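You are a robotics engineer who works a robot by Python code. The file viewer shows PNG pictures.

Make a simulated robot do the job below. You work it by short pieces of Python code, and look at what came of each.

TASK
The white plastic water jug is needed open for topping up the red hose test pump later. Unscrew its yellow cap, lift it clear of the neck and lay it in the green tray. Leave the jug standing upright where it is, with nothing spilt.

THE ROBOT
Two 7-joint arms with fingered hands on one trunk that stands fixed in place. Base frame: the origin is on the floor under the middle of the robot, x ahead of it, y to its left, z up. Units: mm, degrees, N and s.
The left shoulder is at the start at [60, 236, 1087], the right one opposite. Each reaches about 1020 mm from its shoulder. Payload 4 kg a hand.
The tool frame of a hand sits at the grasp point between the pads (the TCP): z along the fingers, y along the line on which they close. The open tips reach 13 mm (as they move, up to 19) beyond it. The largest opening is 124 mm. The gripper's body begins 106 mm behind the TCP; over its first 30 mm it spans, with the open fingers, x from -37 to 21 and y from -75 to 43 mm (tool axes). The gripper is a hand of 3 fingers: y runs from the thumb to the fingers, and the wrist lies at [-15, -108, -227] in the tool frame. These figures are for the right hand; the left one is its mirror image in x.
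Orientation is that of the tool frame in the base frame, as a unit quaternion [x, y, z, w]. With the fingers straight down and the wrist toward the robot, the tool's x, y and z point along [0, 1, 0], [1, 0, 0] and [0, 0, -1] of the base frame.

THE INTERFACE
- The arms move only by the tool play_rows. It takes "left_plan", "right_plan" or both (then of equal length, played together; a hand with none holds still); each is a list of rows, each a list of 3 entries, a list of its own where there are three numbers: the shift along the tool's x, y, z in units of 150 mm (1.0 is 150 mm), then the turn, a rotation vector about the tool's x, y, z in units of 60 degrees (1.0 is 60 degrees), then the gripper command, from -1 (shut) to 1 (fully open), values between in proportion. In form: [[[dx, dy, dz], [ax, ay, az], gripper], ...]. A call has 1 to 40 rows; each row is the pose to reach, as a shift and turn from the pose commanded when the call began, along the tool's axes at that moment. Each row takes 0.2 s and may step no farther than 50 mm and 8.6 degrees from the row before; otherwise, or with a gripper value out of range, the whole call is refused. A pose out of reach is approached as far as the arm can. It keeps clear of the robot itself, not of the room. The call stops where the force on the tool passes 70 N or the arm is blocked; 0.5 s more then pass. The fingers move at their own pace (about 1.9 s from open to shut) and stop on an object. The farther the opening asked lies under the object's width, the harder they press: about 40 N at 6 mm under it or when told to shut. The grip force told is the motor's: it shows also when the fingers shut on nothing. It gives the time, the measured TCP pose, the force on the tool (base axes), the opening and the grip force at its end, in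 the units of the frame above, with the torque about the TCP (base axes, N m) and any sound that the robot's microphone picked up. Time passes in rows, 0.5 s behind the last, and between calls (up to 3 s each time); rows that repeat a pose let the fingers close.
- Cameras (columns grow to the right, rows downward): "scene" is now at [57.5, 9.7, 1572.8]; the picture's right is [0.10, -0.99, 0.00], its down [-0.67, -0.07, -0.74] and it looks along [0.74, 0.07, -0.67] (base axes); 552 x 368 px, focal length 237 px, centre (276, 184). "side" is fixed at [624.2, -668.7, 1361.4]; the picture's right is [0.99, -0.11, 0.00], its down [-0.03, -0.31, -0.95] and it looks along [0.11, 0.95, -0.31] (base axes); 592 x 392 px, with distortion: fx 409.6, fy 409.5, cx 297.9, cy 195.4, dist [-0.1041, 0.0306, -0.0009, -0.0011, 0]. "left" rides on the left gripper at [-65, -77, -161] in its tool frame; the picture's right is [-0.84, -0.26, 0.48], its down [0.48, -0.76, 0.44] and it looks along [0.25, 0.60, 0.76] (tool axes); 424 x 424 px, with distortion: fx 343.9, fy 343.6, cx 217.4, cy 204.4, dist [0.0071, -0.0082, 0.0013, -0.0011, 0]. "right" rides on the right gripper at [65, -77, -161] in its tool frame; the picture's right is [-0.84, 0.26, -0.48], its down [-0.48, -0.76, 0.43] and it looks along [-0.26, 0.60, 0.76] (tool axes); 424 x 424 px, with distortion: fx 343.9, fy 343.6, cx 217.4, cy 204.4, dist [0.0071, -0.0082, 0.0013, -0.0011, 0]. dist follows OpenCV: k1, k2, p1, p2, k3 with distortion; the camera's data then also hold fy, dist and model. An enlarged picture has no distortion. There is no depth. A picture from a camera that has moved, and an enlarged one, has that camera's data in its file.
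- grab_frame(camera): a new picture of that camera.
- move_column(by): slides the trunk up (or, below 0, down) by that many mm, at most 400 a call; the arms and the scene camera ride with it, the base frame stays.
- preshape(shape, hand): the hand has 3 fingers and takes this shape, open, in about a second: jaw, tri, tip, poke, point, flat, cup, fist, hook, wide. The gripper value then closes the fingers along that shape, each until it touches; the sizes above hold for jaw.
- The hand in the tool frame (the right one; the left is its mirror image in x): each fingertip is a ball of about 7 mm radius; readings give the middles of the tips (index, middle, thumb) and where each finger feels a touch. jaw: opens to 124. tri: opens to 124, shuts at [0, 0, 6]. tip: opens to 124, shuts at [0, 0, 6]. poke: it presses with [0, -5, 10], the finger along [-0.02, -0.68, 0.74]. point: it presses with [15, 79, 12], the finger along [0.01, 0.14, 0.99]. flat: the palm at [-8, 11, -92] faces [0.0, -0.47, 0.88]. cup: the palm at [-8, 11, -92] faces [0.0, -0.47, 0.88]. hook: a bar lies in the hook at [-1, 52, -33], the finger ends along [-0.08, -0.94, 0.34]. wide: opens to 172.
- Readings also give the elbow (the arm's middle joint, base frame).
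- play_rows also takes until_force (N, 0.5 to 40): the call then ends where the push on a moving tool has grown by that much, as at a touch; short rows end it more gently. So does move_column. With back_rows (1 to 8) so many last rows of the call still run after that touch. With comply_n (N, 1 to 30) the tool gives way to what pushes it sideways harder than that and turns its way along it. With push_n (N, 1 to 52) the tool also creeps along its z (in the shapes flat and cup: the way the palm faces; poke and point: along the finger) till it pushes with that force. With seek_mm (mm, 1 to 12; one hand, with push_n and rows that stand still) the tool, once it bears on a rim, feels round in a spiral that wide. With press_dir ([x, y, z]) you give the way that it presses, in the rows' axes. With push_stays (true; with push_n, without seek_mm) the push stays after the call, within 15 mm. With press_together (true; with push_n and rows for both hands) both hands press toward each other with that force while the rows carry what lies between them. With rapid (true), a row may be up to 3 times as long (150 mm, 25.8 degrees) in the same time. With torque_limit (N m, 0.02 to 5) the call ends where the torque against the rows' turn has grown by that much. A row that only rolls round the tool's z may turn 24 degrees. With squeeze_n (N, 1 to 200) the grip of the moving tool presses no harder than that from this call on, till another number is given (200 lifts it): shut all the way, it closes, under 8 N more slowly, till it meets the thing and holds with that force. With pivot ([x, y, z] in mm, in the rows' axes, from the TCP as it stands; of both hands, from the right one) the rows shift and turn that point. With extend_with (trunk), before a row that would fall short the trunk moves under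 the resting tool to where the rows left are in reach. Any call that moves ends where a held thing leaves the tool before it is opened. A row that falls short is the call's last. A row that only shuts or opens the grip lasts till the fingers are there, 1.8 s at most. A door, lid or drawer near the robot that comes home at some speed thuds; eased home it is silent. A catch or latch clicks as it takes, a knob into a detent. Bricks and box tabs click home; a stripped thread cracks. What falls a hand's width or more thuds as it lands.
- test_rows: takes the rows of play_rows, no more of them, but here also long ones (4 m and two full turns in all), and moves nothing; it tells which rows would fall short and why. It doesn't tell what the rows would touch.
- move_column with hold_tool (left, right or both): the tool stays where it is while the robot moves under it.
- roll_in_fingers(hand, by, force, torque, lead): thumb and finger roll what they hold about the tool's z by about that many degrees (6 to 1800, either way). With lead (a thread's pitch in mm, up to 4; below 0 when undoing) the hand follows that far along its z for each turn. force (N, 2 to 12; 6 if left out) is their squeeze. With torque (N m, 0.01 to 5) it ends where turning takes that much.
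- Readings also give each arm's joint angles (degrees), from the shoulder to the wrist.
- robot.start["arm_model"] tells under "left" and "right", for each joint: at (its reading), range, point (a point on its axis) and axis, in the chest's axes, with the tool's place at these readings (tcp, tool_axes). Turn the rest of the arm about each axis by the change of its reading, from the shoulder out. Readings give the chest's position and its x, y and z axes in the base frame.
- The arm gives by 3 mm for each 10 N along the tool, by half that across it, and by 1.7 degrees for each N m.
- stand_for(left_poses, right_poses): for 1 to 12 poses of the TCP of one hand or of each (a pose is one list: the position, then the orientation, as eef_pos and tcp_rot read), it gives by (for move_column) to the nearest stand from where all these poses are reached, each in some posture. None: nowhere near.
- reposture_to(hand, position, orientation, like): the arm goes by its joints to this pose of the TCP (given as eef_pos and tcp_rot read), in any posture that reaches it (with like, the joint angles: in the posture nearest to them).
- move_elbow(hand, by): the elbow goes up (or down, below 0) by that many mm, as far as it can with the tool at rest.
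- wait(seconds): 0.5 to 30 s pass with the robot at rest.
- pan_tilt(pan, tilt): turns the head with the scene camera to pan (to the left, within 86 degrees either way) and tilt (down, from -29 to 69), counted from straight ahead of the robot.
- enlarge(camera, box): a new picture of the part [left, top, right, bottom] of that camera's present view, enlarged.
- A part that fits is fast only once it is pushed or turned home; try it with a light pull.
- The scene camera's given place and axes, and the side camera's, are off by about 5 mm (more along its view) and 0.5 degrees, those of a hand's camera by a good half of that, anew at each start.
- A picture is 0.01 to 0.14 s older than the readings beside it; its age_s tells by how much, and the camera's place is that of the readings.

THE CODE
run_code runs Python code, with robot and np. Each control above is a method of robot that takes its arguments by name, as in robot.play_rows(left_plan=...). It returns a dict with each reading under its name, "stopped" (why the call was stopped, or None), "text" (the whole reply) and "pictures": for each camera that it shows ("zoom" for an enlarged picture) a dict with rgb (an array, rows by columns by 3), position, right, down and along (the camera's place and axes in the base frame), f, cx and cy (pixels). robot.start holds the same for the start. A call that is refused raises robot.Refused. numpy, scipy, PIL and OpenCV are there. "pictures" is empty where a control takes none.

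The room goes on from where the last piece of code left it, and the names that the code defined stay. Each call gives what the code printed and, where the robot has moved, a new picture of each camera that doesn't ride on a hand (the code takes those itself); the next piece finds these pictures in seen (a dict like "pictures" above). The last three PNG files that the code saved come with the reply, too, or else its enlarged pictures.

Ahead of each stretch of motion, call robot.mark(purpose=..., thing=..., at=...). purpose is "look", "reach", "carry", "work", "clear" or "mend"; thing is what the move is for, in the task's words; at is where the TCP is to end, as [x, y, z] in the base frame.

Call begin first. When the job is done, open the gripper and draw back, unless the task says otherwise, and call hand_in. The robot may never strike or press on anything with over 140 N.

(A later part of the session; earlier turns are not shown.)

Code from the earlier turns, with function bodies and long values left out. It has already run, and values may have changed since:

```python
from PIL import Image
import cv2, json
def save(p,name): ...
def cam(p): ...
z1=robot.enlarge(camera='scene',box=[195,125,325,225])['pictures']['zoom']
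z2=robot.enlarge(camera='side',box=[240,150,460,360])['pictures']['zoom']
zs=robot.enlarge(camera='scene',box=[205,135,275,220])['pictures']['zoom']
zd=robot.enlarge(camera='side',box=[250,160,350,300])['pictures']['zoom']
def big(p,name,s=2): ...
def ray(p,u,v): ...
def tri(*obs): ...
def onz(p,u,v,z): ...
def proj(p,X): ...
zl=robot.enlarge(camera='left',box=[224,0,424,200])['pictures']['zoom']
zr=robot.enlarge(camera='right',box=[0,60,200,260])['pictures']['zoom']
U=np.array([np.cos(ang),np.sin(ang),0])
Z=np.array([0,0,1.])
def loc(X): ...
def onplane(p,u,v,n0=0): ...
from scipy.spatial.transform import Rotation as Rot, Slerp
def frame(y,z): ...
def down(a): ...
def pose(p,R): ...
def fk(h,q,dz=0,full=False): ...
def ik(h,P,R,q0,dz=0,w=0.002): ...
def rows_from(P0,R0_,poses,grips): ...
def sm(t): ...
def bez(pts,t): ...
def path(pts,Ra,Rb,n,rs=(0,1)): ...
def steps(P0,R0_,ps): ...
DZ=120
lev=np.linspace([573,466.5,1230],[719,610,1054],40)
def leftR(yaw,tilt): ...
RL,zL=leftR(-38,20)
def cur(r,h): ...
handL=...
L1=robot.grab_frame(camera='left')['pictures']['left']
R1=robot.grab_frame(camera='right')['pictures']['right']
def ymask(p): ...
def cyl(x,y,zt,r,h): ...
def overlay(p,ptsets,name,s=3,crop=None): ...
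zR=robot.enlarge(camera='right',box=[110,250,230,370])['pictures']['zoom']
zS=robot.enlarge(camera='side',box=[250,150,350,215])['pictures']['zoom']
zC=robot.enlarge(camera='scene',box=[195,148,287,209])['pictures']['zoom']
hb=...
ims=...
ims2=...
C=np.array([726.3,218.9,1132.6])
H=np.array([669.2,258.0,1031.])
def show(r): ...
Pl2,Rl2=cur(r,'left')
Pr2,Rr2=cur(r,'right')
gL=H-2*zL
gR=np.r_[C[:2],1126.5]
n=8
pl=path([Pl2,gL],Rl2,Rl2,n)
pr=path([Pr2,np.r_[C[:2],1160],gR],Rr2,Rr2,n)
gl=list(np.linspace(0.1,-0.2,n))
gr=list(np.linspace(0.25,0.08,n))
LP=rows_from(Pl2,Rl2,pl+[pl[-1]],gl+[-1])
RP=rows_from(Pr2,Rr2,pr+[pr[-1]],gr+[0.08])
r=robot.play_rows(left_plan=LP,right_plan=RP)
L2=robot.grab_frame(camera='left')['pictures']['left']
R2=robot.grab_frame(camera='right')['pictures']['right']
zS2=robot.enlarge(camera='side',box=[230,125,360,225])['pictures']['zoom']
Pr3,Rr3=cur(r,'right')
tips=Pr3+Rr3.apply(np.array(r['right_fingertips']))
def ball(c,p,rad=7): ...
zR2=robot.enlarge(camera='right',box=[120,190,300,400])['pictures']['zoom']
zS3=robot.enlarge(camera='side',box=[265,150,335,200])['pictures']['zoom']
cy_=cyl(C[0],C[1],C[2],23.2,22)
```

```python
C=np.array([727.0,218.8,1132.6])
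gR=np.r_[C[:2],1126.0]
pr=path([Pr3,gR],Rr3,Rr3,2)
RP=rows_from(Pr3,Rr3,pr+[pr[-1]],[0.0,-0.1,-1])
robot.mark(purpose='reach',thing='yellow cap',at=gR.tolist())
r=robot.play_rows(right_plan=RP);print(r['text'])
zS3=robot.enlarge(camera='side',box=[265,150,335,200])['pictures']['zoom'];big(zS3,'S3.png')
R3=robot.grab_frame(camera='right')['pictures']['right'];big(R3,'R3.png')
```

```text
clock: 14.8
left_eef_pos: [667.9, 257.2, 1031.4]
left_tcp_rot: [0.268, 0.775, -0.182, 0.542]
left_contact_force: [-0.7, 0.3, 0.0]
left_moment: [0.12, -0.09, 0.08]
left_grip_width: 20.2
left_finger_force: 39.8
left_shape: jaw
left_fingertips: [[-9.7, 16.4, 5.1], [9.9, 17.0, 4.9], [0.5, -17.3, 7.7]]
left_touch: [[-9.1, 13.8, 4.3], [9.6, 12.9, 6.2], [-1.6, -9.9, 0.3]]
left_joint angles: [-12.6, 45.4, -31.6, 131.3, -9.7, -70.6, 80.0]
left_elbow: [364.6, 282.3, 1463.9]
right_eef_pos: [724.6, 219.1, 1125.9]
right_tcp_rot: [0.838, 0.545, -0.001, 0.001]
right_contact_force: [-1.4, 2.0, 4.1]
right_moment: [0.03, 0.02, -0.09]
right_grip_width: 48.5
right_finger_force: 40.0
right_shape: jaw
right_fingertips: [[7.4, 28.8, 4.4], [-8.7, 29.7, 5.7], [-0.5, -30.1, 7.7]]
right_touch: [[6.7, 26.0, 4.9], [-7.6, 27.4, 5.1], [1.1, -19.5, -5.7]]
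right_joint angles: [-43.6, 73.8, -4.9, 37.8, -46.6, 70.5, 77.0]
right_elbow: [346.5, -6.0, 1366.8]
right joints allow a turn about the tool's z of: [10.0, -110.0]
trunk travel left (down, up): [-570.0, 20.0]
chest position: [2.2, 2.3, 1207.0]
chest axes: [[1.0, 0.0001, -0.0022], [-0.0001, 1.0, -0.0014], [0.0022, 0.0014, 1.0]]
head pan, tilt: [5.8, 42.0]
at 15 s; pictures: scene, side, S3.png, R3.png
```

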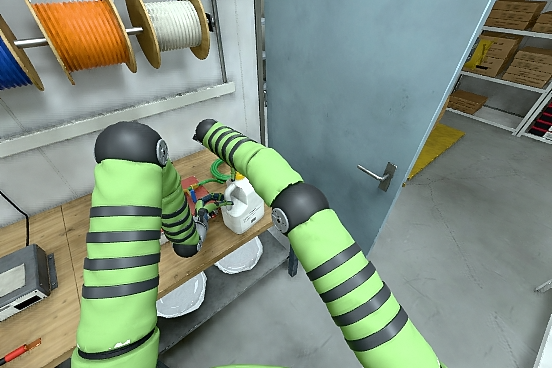

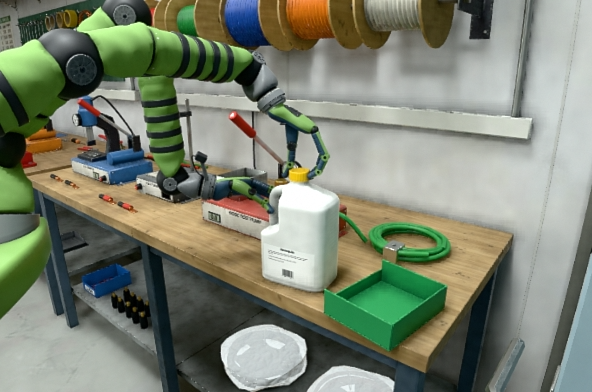

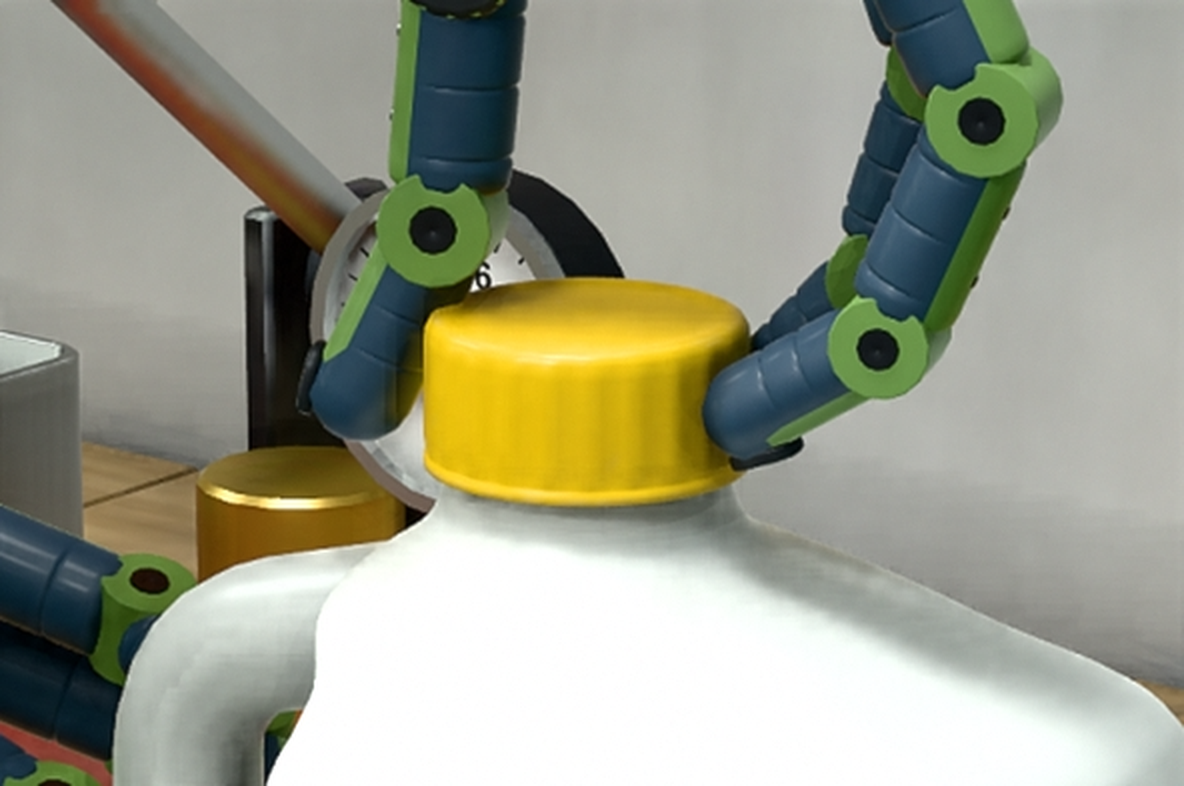

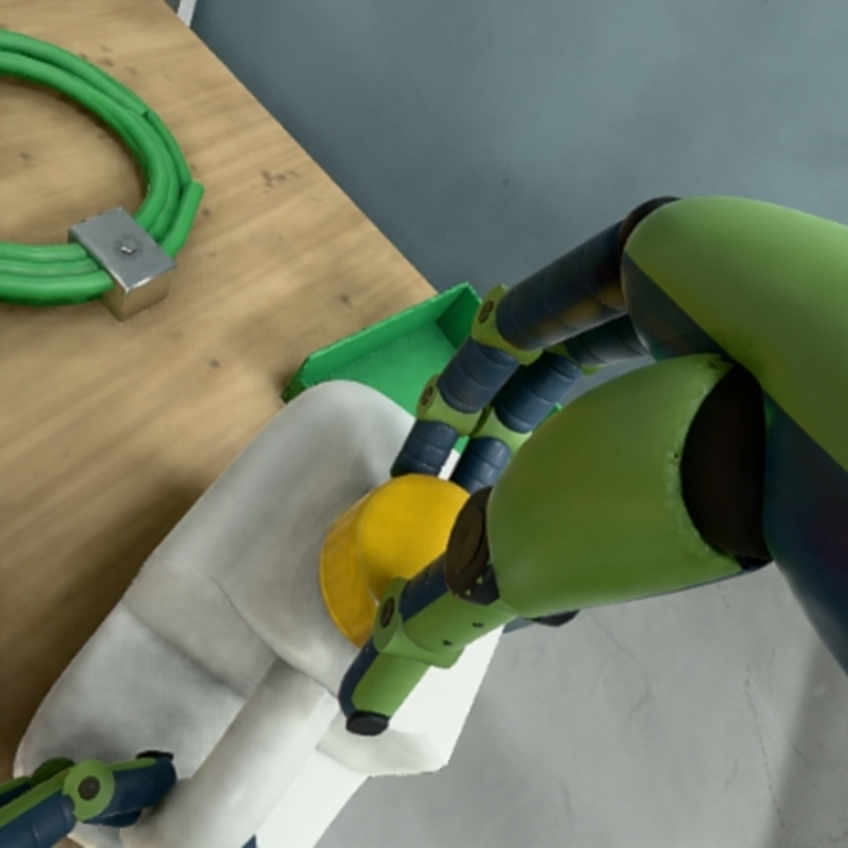

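```python
piv=np.array([0,3.2,0.])
def turn_rows(angs,rise,grips):
    out=[]
    for a,dz,g in zip(angs,rise,grips):
        Rz=Rot.from_euler('z',-a,degrees=True)
        d=piv-Rz.apply(piv)+np.array([0,0,-dz])
        out.append([(d/150).tolist(),[0,0,-a/60],float(g)])
    return out
angs=np.array([2,5,9,14,21,30,41,53,65,77,88,96,100.])
RP=turn_rows(angs,angs/100*1.6,[-1]*len(angs))
t=robot.test_rows(right_plan=RP);print(t['text'])
if 'every row is in reach' in t['text']:
    robot.mark(purpose='work',thing='yellow cap',at=[C[0],C[1],1127.5])
    r=robot.play_rows(right_plan=RP,torque_limit=3.0);print(r['text'])
    zS4=robot.enlarge(camera='side',box=[265,150,335,200])['pictures']['zoom'];big(zS4,'S4.png')
    R4=robot.grab_frame(camera='right')['pictures']['right'];big(R4,'R4.png')
```

```text
every row is in reach
right fingertips at the last pose, as now bent (base frame): [[728.0, 243.0, 1122.0], [745.0, 241.0, 1122.0], [722.0, 184.0, 1119.0]]
clock: 17.7
left_eef_pos: [661.0, 260.5, 1030.3]
left_tcp_rot: [0.27, 0.776, -0.194, 0.536]
left_contact_force: [-0.2, -1.4, 0.2]
left_moment: [-0.05, 0.17, -0.04]
left_grip_width: 18.2
left_finger_force: 39.9
left_shape: jaw
left_fingertips: [[-11.3, 16.3, 4.6], [8.5, 16.2, 5.6], [5.1, -16.0, 7.8]]
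left_touch: [[-10.0, 13.1, 3.9], [7.6, 12.3, 7.5], [3.0, -10.3, 4.0]]
left_joint angles: [-12.1, 44.7, -32.3, 132.0, -12.3, -70.1, 81.3]
left_elbow: [359.9, 284.6, 1467.9]
right_eef_pos: [735.2, 209.7, 1129.2]
right_tcp_rot: [0.32, 0.947, -0.006, 0.006]
right_contact_force: [4.5, -1.7, 1.5]
right_moment: [0.0, 0.05, 0.06]
right_grip_width: 0.0
right_finger_force: 40.5
right_shape: jaw
right_fingertips: [[4.5, -9.3, -2.1], [-13.3, 8.6, 5.2], [-3.8, 6.8, 6.6]]
right_touch: [[6.7, -6.4, -3.0], -, -]
right_joint angles: [-19.5, 66.4, 30.4, 51.9, -42.0, 45.9, -5.4]
right_elbow: [410.6, -143.8, 1380.3]
right joints allow a turn about the tool's z of: [80.0, -30.0]
trunk travel left (down, up): [-571.0, 19.0]
chest position: [2.9, 0.3, 1207.8]
chest axes: [[1.0, -0.0005, -0.0026], [0.0005, 1.0, -0.0008], [0.0026, 0.0008, 1.0]]
head pan, tilt: [5.8, 42.0]
stopped in row 12 (right hand): the held thing left the tool; the commanded pose is now the measured one
at 18 s; pictures: scene, side, S4.png, R4.png
```

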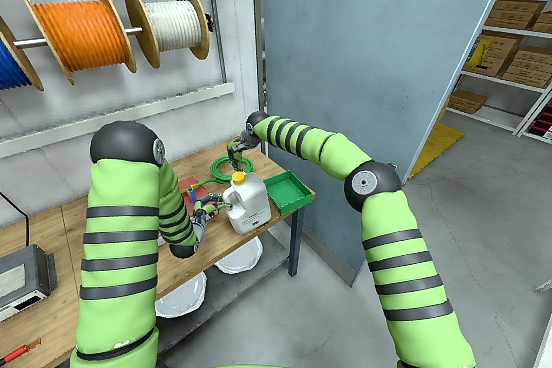

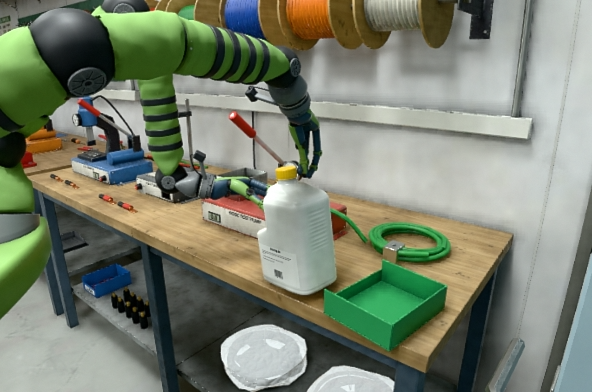

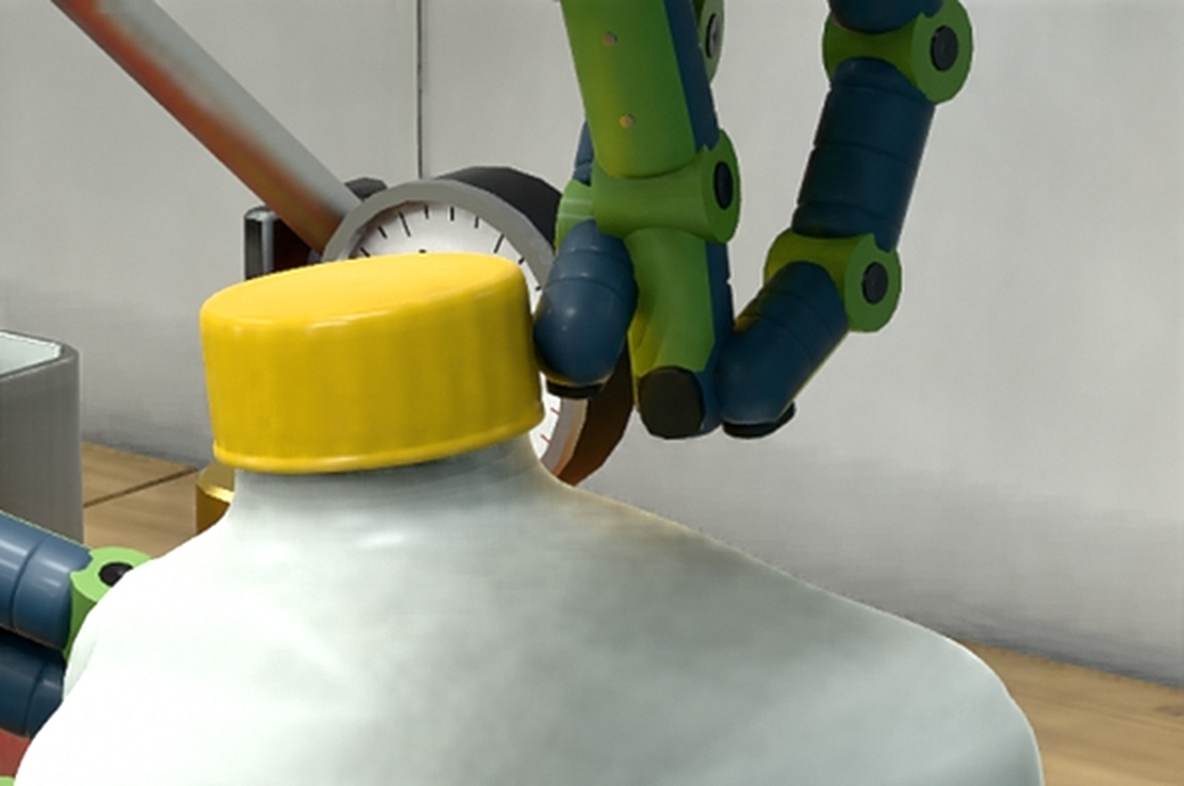

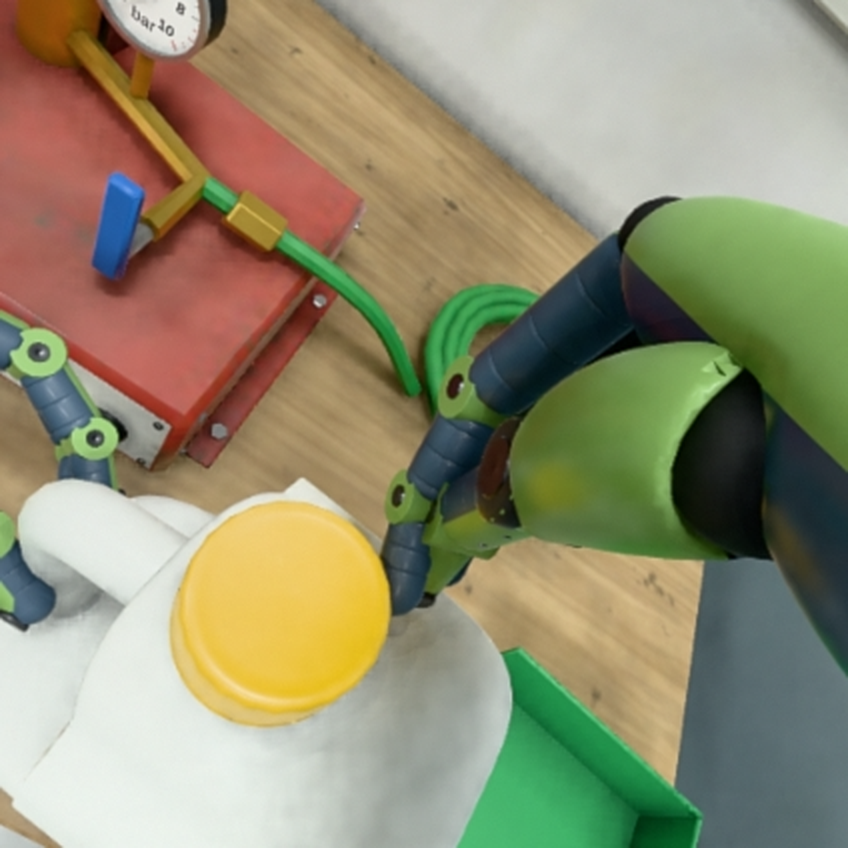

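```python
zd5=robot.enlarge(camera='side',box=[230,150,370,310])['pictures']['zoom'];big(zd5,'zd5.png')
zs5=robot.enlarge(camera='scene',box=[190,160,300,245])['pictures']['zoom'];big(zs5,'zs5.png')
L5=robot.grab_frame(camera='left')['pictures']['left'];big(L5,'L5.png')
print(cam(zd5),cam(zs5),cam(L5))
```

```text
{'position': [624.2, -668.7, 1361.4], 'right': [0.9938, -0.1111, 0.0], 'down': [-0.0341, -0.3055, -0.9516], 'along': [0.1057, 0.9457, -0.3074], 'f': 994.2, 'cx': 290.6, 'cy': 110.7, 'age_s': 0.047} {'position': [60.6, 10.8, 1693.4], 'right': [0.101, -0.9949, 0.0009], 'down': [-0.6681, -0.0685, -0.7409], 'along': [0.7372, 0.0742, -0.6716], 'f': 1026.7, 'cx': 410.2, 'cy': 103.9, 'age_s': 0.055} {'position': [513.7, 282.5, 1147.5], 'right': [0.4263, -0.6594, 0.6192], 'down': [-0.2882, -0.7479, -0.598], 'along': [0.8574, 0.0765, -0.5089], 'f': 343.9, 'cx': 217.4, 'cy': 204.4, 'fy': 343.6, 'dist': [0.0071, -0.0082, 0.0013, -0.0011, 0.0], 'model': 'radial', 'age_s': 0.024}
at 22 s; pictures: zd5.png, zs5.png, L5.png
```

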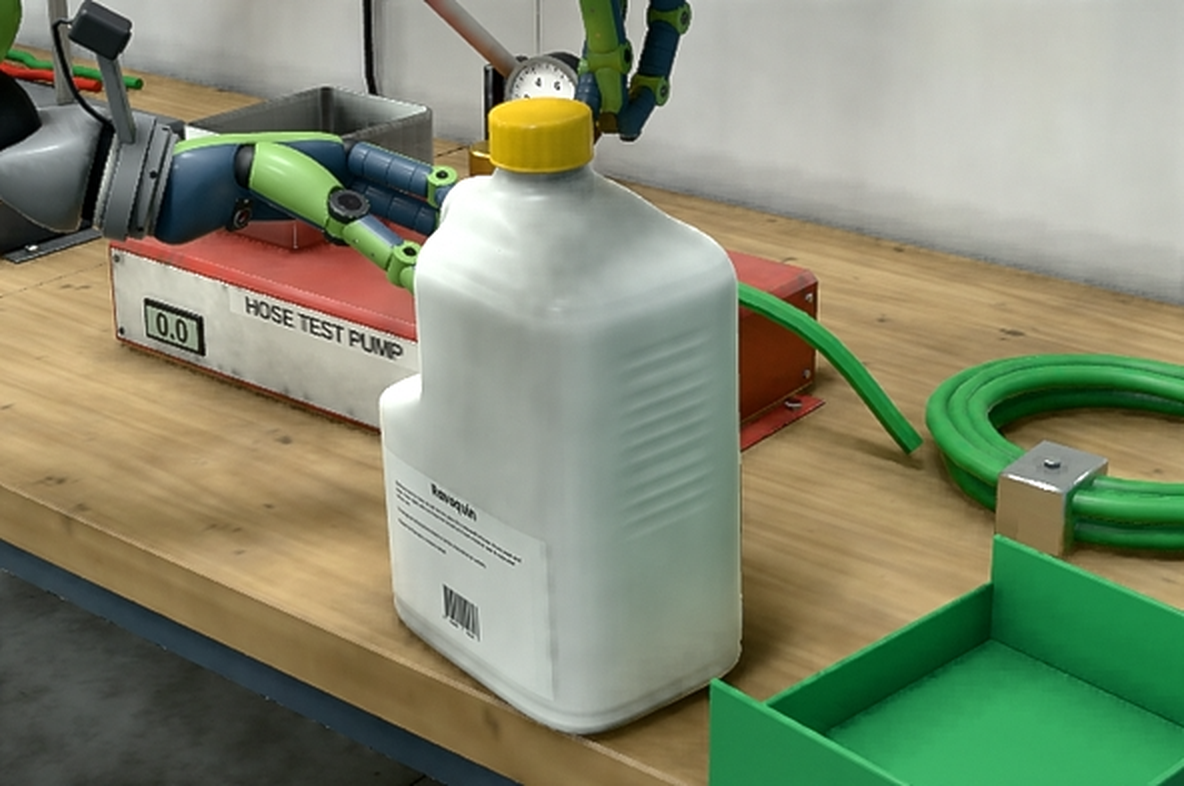

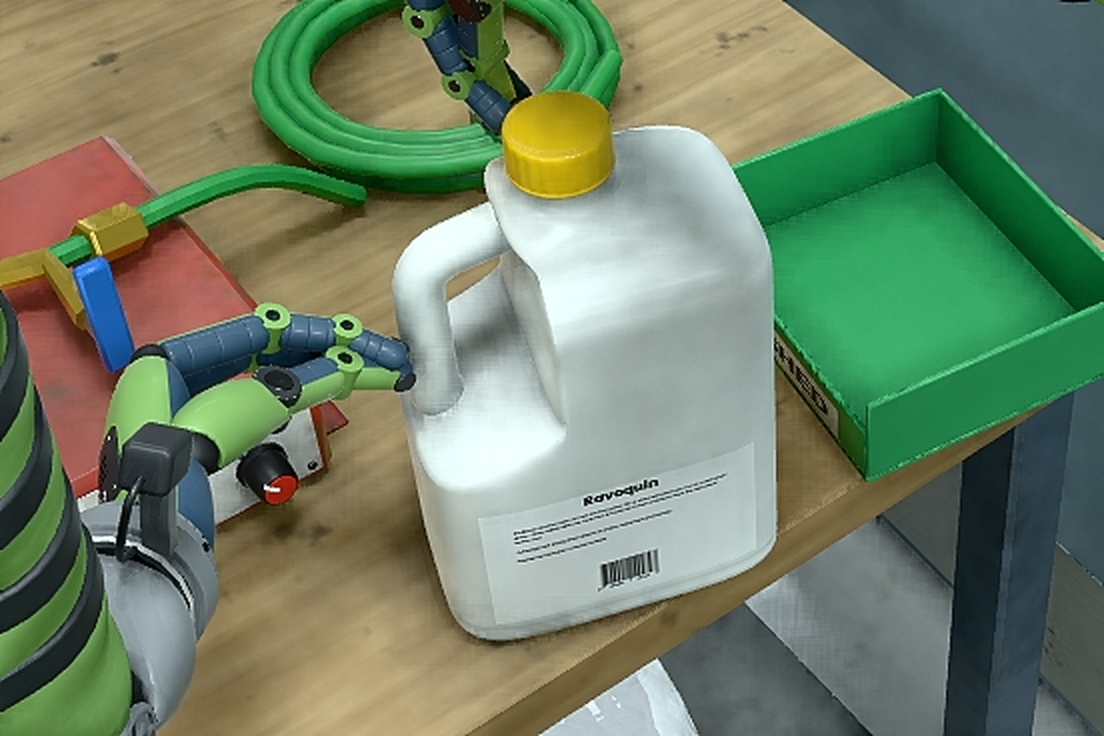

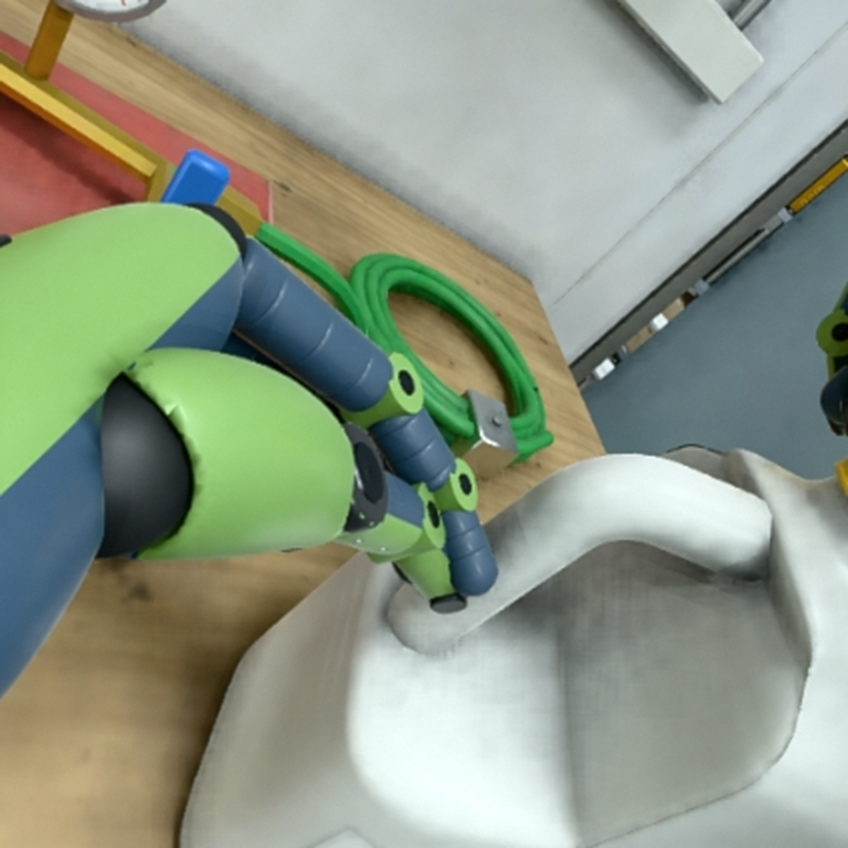

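```python
def T2(a,b): return tri((zs5,a[0]/2,a[1]/2),(zd5,b[0]/2,b[1]/2))
print('cap',T2((557,123),(540,111)))
print('barcode',T2((629,568),(461,613)))
print('TL',T2((478,518),(388,451)));print('TR',T2((753,442),(545,542)))
print('BL',T2((494,623),(398,598)));print('BR',T2((757,541),(552,699)))
print('title',T2((621,491),(454,502)));print('title old',tri((zs,645/2,474/2),(zd,521/2,508/2)))
for uv in[(418,735),(600,635),(800,520),(1000,425)]: print('edge scene',onz(zs5,uv[0]/2,uv[1]/2,862))
for uv in[(0,485),(200,581),(400,675),(620,780)]: print('edge side',onz(zd5,uv[0]/2,uv[1]/2,862))
zr5=robot.enlarge(camera='right',box=[0,200,260,424])['pictures']['zoom'];big(zr5,'zr5.png')
w=robot.wait(seconds=0.5) if False else None
```

```text
cap (array([ 703.8,  186. , 1139.4]), [4.2, 4.2])
barcode (array([661.7, 163.1, 901.5]), [1.7, 1.7])
TL (array([632.9, 222.9, 961.5]), [5.1, 5.1])
TR (array([695.1, 106.3, 963.9]), [0.0, 0.0])
BL (array([635.3, 224.8, 880. ]), [4.8, 4.8])
BR (array([697.9, 106.3, 886.4]), [0.3, 0.3])
title (array([660. , 162.8, 959.6]), [2.4, 2.4])
title old (array([693.9, 169.7, 957.3]), [0.0, 0.0])
edge scene [587.1 253.5 862. ]
edge scene [651.9 178.7 862. ]
edge scene [733.4  88.9 862. ]
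edge scene [809.4 -11.4 862. ]
edge side [406.1 411.4 862. ]
edge side [529.4 280.9 862. ]
edge side [631.2 175.1 862. ]
edge side [724.6  76.6 862. ]
at 24 s; pictures: zr5.png
```

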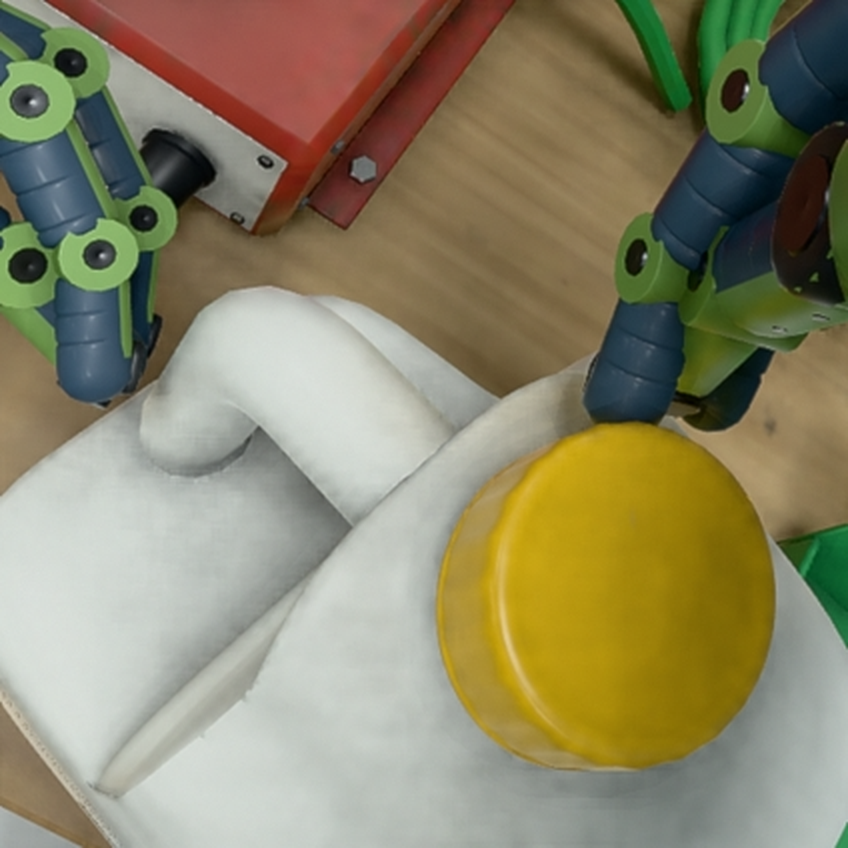

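```python
zd6=robot.enlarge(camera='side',box=[230,150,370,310])['pictures']['zoom'];big(zd6,'zd6.png')
zs6=robot.enlarge(camera='scene',box=[190,160,300,245])['pictures']['zoom'];big(zs6,'zs6.png')
g=robot.grab_frame(camera='right');R6=g['pictures']['right'];big(R6,'R6.png');print(g['text'])
print(np.abs(zd6['rgb'].astype(float)-zd5['rgb']).mean(),np.abs(zs6['rgb'].astype(float)-zs5['rgb']).mean())
```

```text
taken
6.814593219173372 2.541179308443604
at 27 s; pictures: zd6.png, zs6.png, R6.png
```

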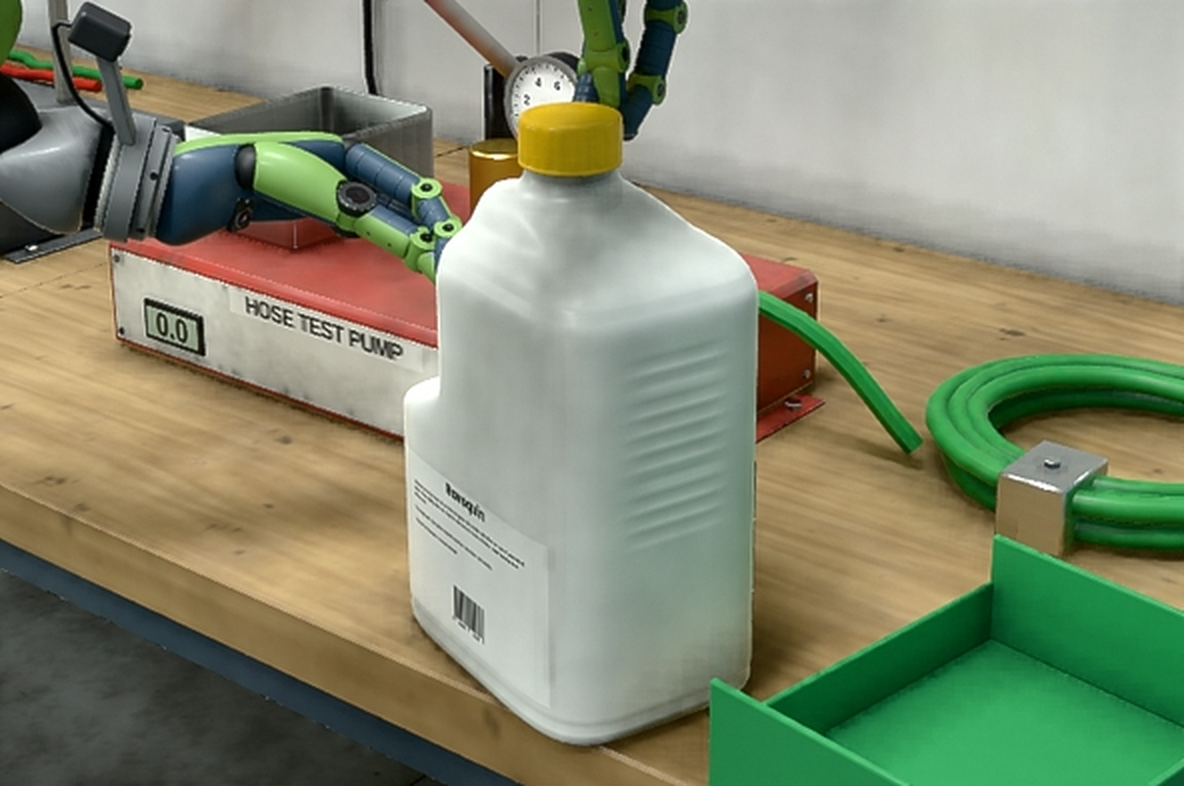

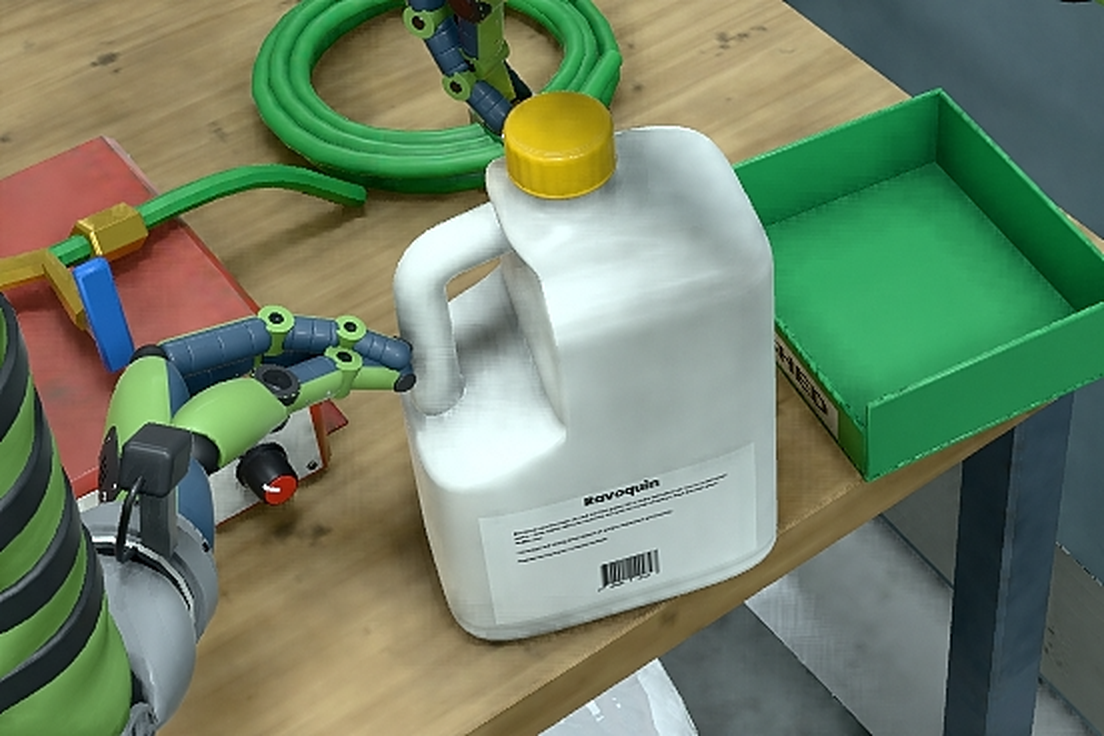

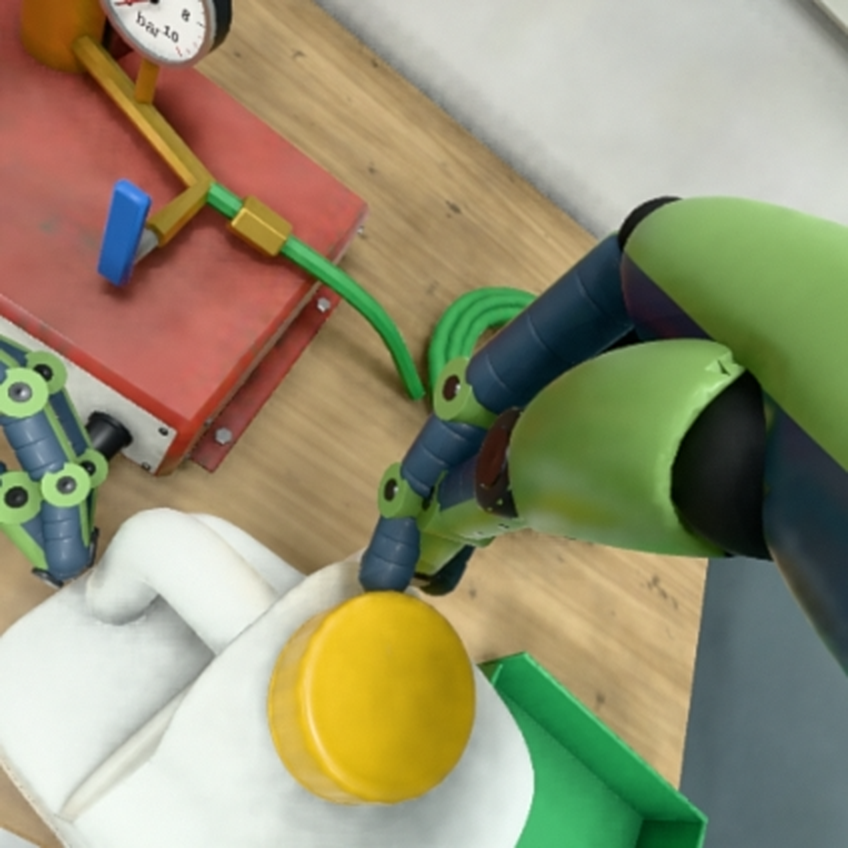

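```python
zd7=robot.enlarge(camera='side',box=[230,150,370,310])['pictures']['zoom']
print('diff',np.abs(zd7['rgb'].astype(float)-zd6['rgb']).mean())
def T2(a,b): return tri((zs6,a[0]/2,a[1]/2),(zd6,b[0]/2,b[1]/2))
print('cap',T2((558,123),(570,117)),tri((zs6,279,61.5),(zd6,285,58.5),(R6,387/2,697/2)))
print('barcode',T2((629,568),(468,614)))
print('TL',T2((478,518),(411,448)));print('TR',T2((753,442),(547,547)))
print('BL',T2((494,623),(416,594)));print('BR',T2((757,541),(549,709)))
print('title',T2((621,491),(465,502)))
print('handle base',tri((zs6,436/2,397/2),(R6,122/2,595/2)))
print('handle bend',tri((zs6,422/2,272/2),(R6,152/2,540/2)))
# edges of the bench
for a,b in [((490,183),(441,389)),]:
    print('corner',tri((z1,*a),(z2,*b),(zr,750/2,592/2)))
```

```text
diff 1.0769419228388695
cap (array([ 715.7,  188.8, 1133. ]), [1.3, 1.3]) (array([ 713.5,  186.9, 1133.5]), [2.9, 1.5, 3.0])
barcode (array([664.3, 163.9, 899.5]), [0.7, 0.7])
TL (array([641. , 226.1, 957.7]), [0.8, 0.8])
TR (array([696.2, 106.5, 961.8]), [0.5, 0.5])
BL (array([641.6, 227.4, 877.3]), [0.9, 0.9])
BR (array([697.9, 105.9, 883.2]), [2.3, 2.3])
title (array([663.9, 164. , 957.3]), [0.7, 0.7])
handle base (array([682.2, 249.7, 993.1]), [1.6, 1.6])
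handle bend (array([ 679.1,  246.6, 1076.4]), [0.4, 0.4])
corner (array([ 925.8, -102.3,  857.3]), [3.3, 1.1, 2.9])
at 29 s; pictures: 067_zoom.png
```

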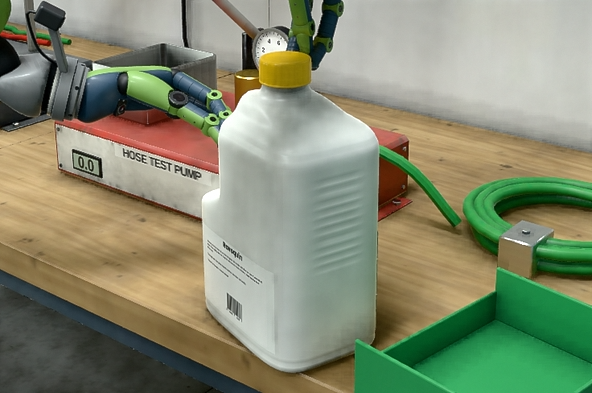

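```python
S0=robot.start['pictures']['side']
im=Image.fromarray(S0['rgb'].astype(np.uint8)).crop((120,0,300,130)).resize((1080,780),Image.LANCZOS);im.save('hand0.png')
C=np.array([726.7,218.3,1132.6])
print('label side (n=-55) points u,n,z')
for nm,(u,v) in dict(recess_low=(471,397),recess_mid=(471,300),recess_top=(473,235),shoulder_u0=(520,262),shoulder_r=(660,285),ledge_left=(385,405),ledge_mid=(430,415),bottom_mid=(520,712),bottom_r=(650,737)).items():
    print(nm,onplane(zd,u/2,v/2,-55))
# right-hand outline at full opening, in the tool's y-z plane (x=0)
Pr0=np.array(robot.start['right_eef_pos']);Rr0=Rot.from_quat(robot.start['right_tcp_rot'])
def intool(p,u,v,P,R,x0=0):
    o,d=ray(p,u,v);o=R.inv().apply(o-P);d=R.inv().apply(d);return np.round(o+d*(x0-o[0])/d[0],1)
g=[(y,z) for y in range(-100,101,20) for z in range(-120,21,20)]
overlay(S0,[Pr0+Rr0.apply([[0,y,z] for y,z in g])],None,6)
im=overlay(S0,[Pr0+Rr0.apply([[0,y,z] for y,z in g])],None,6)[0:780,720:1800].copy()
for y,z in g:
    u,v=(proj(S0,Pr0+Rr0.apply([0,y,z]))[0]+.5)*6-.5
    cv2.circle(im,(int(u-720),int(v)),3,(255,0,0),-1)
    if z==20 or y==100: cv2.putText(im,f'{y},{z}',(int(u-720)-20,int(v)+18),0,0.45,(255,0,255),1)
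Image.fromarray(im).save('hand0.png')
```

```text
label side (n=-55) points u,n,z
recess_low [-24.6 -55.  999.7]
recess_mid [ -23.9  -55.  1041.9]
recess_top [ -22.5  -55.  1069.6]
shoulder_u0 [  -1.2  -55.  1061.8]
shoulder_r [  60.   -55.  1062.6]
ledge_left [-66.3 -55.  987.9]
ledge_mid [-44.4 -55.  987.8]
bottom_mid [ -3.1 -55.  860.6]
bottom_r [ 57.8 -55.  865.9]
at 29 s; pictures: hand0.png
```

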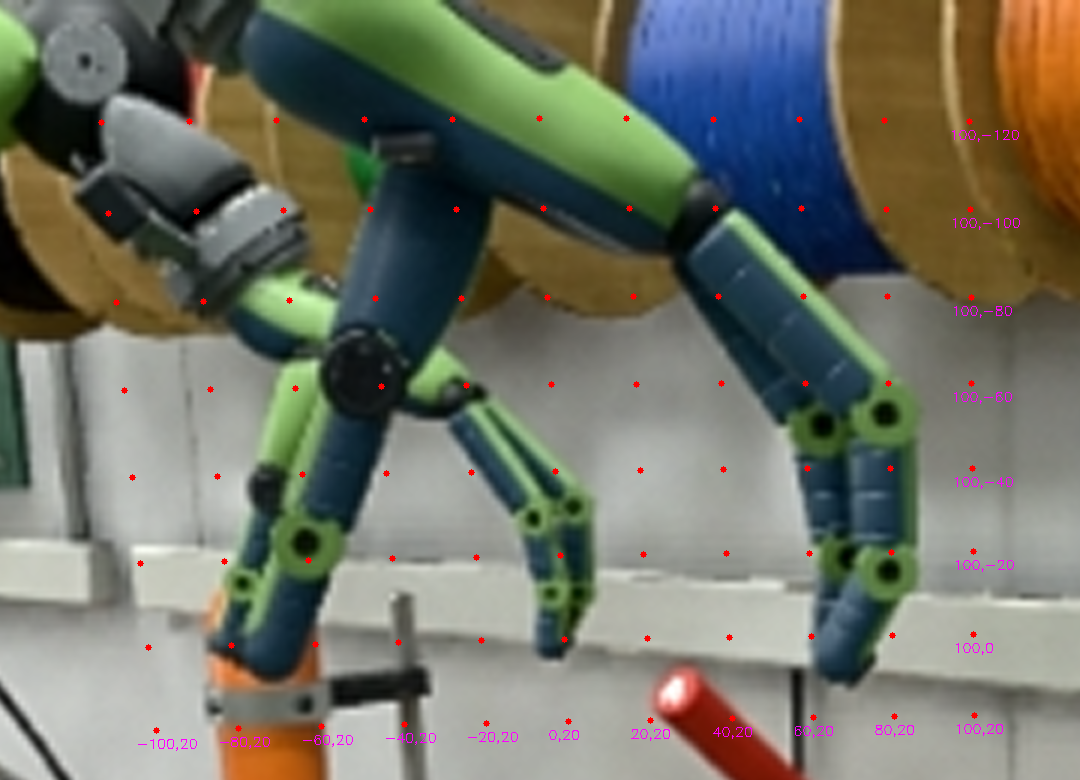

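```python
C0=np.array([726.7,218.3,1132.6]);yaw0=-34.3
C1=np.array([714.8,188.0,1133.]);yaw1=-65.0
def axes(y):
    a=np.radians(y);return np.array([np.cos(a),np.sin(a),0]),np.array([-np.sin(a),np.cos(a),0])
U1,N1=axes(yaw1)
RL1,zL1=leftR(yaw1,20)
G1=C1-8*U1-2*N1;G1[2]=1030
pre1=G1-zL1*92
Pl4,Rl4=cur(r,'left');Pr4,Rr4=cur(r,'right')
n=14
pl=path([Pl4,Pl4+[-8,14,10],pre1],Rl4,RL1,n)
hov=np.r_[C0[:2],1180]
pr=path([Pr4,Pr4+[5,6,45],hov],Rr4,down(-20),n,rs=(0.15,1))
gl=np.clip(np.linspace(-0.8,1.6,n),-1,1);gr=[-1,-1,-1,-1,-1,-1]+list(np.linspace(-0.8,0.25,n-6))
print(pre1,steps(Pl4,Rl4,pl),steps(Pr4,Rr4,pr),[np.round(p[0]) for p in pr[:7]])
print([round(np.min(np.linalg.norm((P+R.apply(handL))[:,None]-lev[None],axis=2))) for P,R in pl])
q=np.array(r['left_joint angles'])
q,e=ik('left',pre1,RL1,q,DZ);pts=fk('left',q,DZ,True)[2];print(np.round(q),e,np.round(pts[3]),np.round(pts[5]))
fa=np.linspace(pts[3],pts[5],30);print('forearm-lever',np.min(np.linalg.norm(fa[:,None]-lev[None],axis=2)))
LP=rows_from(Pl4,Rl4,pl,gl);RP=rows_from(Pr4,Rr4,pr,gr)
t=robot.test_rows(left_plan=LP,right_plan=RP);print(t['text'])
```

```text
[ 673.07036223  272.75709382 1061.46585319] (np.float64(4.247969312182679), np.float64(2.785665850559733)) (np.float64(6.675821490567406), np.float64(9.08543287764491)) [array([ 735.,  210., 1131.]), array([ 736.,  210., 1134.]), array([ 736.,  211., 1139.]), array([ 736.,  212., 1146.]), array([ 737.,  213., 1152.]), array([ 736.,  214., 1159.]), array([ 736.,  215., 1164.])]
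[150, 147, 143, 139, 134, 129, 124, 121, 118, 116, 116, 116, 117, 117]
[ -6.  44. -40. 117. -54. -69.  98.] 0.00012748882021345278 [ 357.  321. 1461.] [ 483.  425. 1125.]
forearm-lever 134.38452322409162
every row is in reach
left fingertips at the last pose, as now bent (base frame): [[674.0, 268.0, 1067.0], [683.0, 274.0, 1050.0], [677.0, 270.0, 1056.0]]
right fingertips at the last pose, as now bent (base frame): [[724.0, 227.0, 1176.0], [728.0, 208.0, 1171.0], [733.0, 216.0, 1173.0]]
at 31 s; pictures: scene, side
```

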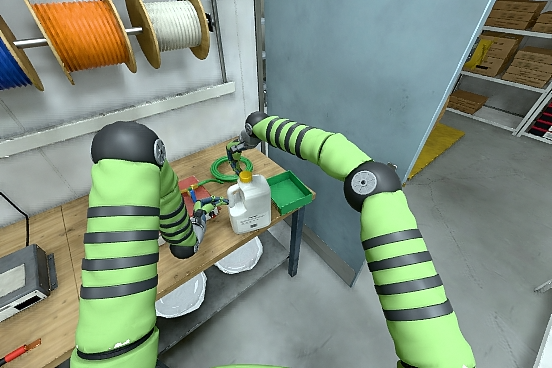

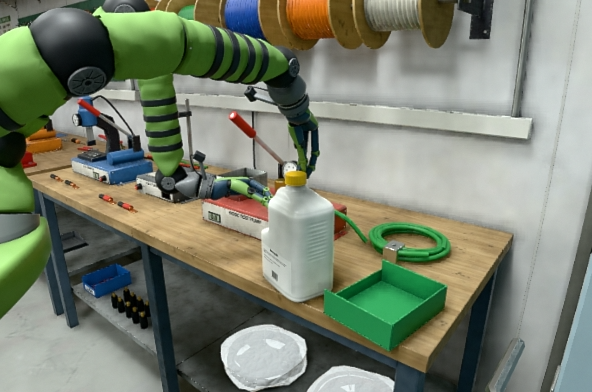

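```python
n=16
pl=path([Pl4,Pl4+[-26,22,12],pre1],Rl4,RL1,n)
pr=path([Pr4,Pr4+[5,6,50],hov],Rr4,down(-20),n,rs=(0.12,1))
gl=[-1,-1,-1,-1]+list(np.linspace(-0.8,1,10))+[1,1];gr=[-1]*7+list(np.linspace(-0.8,0.25,n-7))
print(steps(Pl4,Rl4,pl),steps(Pr4,Rr4,pr))
LP=rows_from(Pl4,Rl4,pl,gl);RP=rows_from(Pr4,Rr4,pr,gr)
robot.mark(purpose='mend',thing='white plastic water jug',at=pre1.tolist())
r=robot.play_rows(left_plan=LP,right_plan=RP);show(r)
r=robot.preshape(shape='wide',hand='left');print(r['text'])
L7=robot.grab_frame(camera='left')['pictures']['left'];R7=robot.grab_frame(camera='right')['pictures']['right']
zs7=robot.enlarge(camera='scene',box=[170,150,300,245])['pictures']['zoom']
def jugpts(Cj,yaw):
    u,n_=axes(yaw);c=Cj*[1,1,0];P=[]
    for z in np.linspace(1000,1060,12): P+= [c-24*u+55*n_+Z*z,c-24*u-55*n_+Z*z]
    for z in(1000,1030,1060):
        P+=[c-69.5*u+[11.5*np.cos(a),11.5*np.sin(a),z] for a in np.linspace(0,6.28,20)]
    return np.vstack([np.array(P),cyl(Cj[0],Cj[1],Cj[2],23.2,22)])
overlay(L7,[jugpts(C1,yaw1)],'L7.png',2);overlay(R7,[jugpts(C1,yaw1)],'R7.png',2);overlay(zs7,[jugpts(C1,yaw1)],'zs7.png',2)
```

```text
(np.float64(4.7528468873410805), np.float64(2.441370489989828)) (np.float64(6.22748430063627), np.float64(7.695173888655081))
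left [672.5, 272.9, 1061.6] yaw 25.3 F [0.9, -0.7, -1.2] M [0.0, -0.01, 0.01] w 118.2 f 0.0
right [725.2, 218.7, 1179.7] yaw -21.0 F [0.3, -0.5, 0.2] M [0.01, -0.01, 0.0] w 77.0 f 0.1
stopped None clock 35.4
clock: 36.3
left_eef_pos: [672.4, 272.9, 1061.6]
left_tcp_rot: [0.439, 0.691, -0.306, 0.486]
left_contact_force: [-0.4, 0.1, 0.2]
left_moment: [0.01, -0.01, 0.0]
left_grip_width: 171.5
left_finger_force: 0.1
left_shape: wide
left_fingertips: [[-7.2, 91.7, -11.6], [8.8, 92.1, -12.1], [-1.2, -91.9, -15.5]]
left_joint angles: [-3.4, 41.6, -36.2, 117.6, -54.5, -66.9, 95.8]
left_elbow: [348.0, 333.4, 1465.1]
right_eef_pos: [725.2, 218.7, 1179.8]
right_tcp_rot: [0.824, 0.567, 0.0, 0.0]
right_contact_force: [-0.4, 0.0, 0.5]
right_moment: [-0.02, 0.0, 0.0]
right_grip_width: 76.9
right_finger_force: 0.0
right_shape: jaw
right_fingertips: [[7.8, 45.5, 5.2], [-8.9, 45.7, 5.5], [-0.3, -48.2, 4.3]]
right_joint angles: [-43.8, 72.0, -3.1, 33.3, -46.4, 74.0, 70.8]
right_elbow: [341.8, -11.8, 1379.6]
trunk travel left (down, up): [-571.0, 19.0]
chest position: [3.5, 2.8, 1206.8]
chest axes: [[1.0, 0.0, -0.0025], [0.0, 1.0, -0.0015], [0.0025, 0.0015, 1.0]]
head pan, tilt: [5.8, 42.0]
at 36 s; pictures: scene, side, L7.png, R7.png, zs7.png
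```

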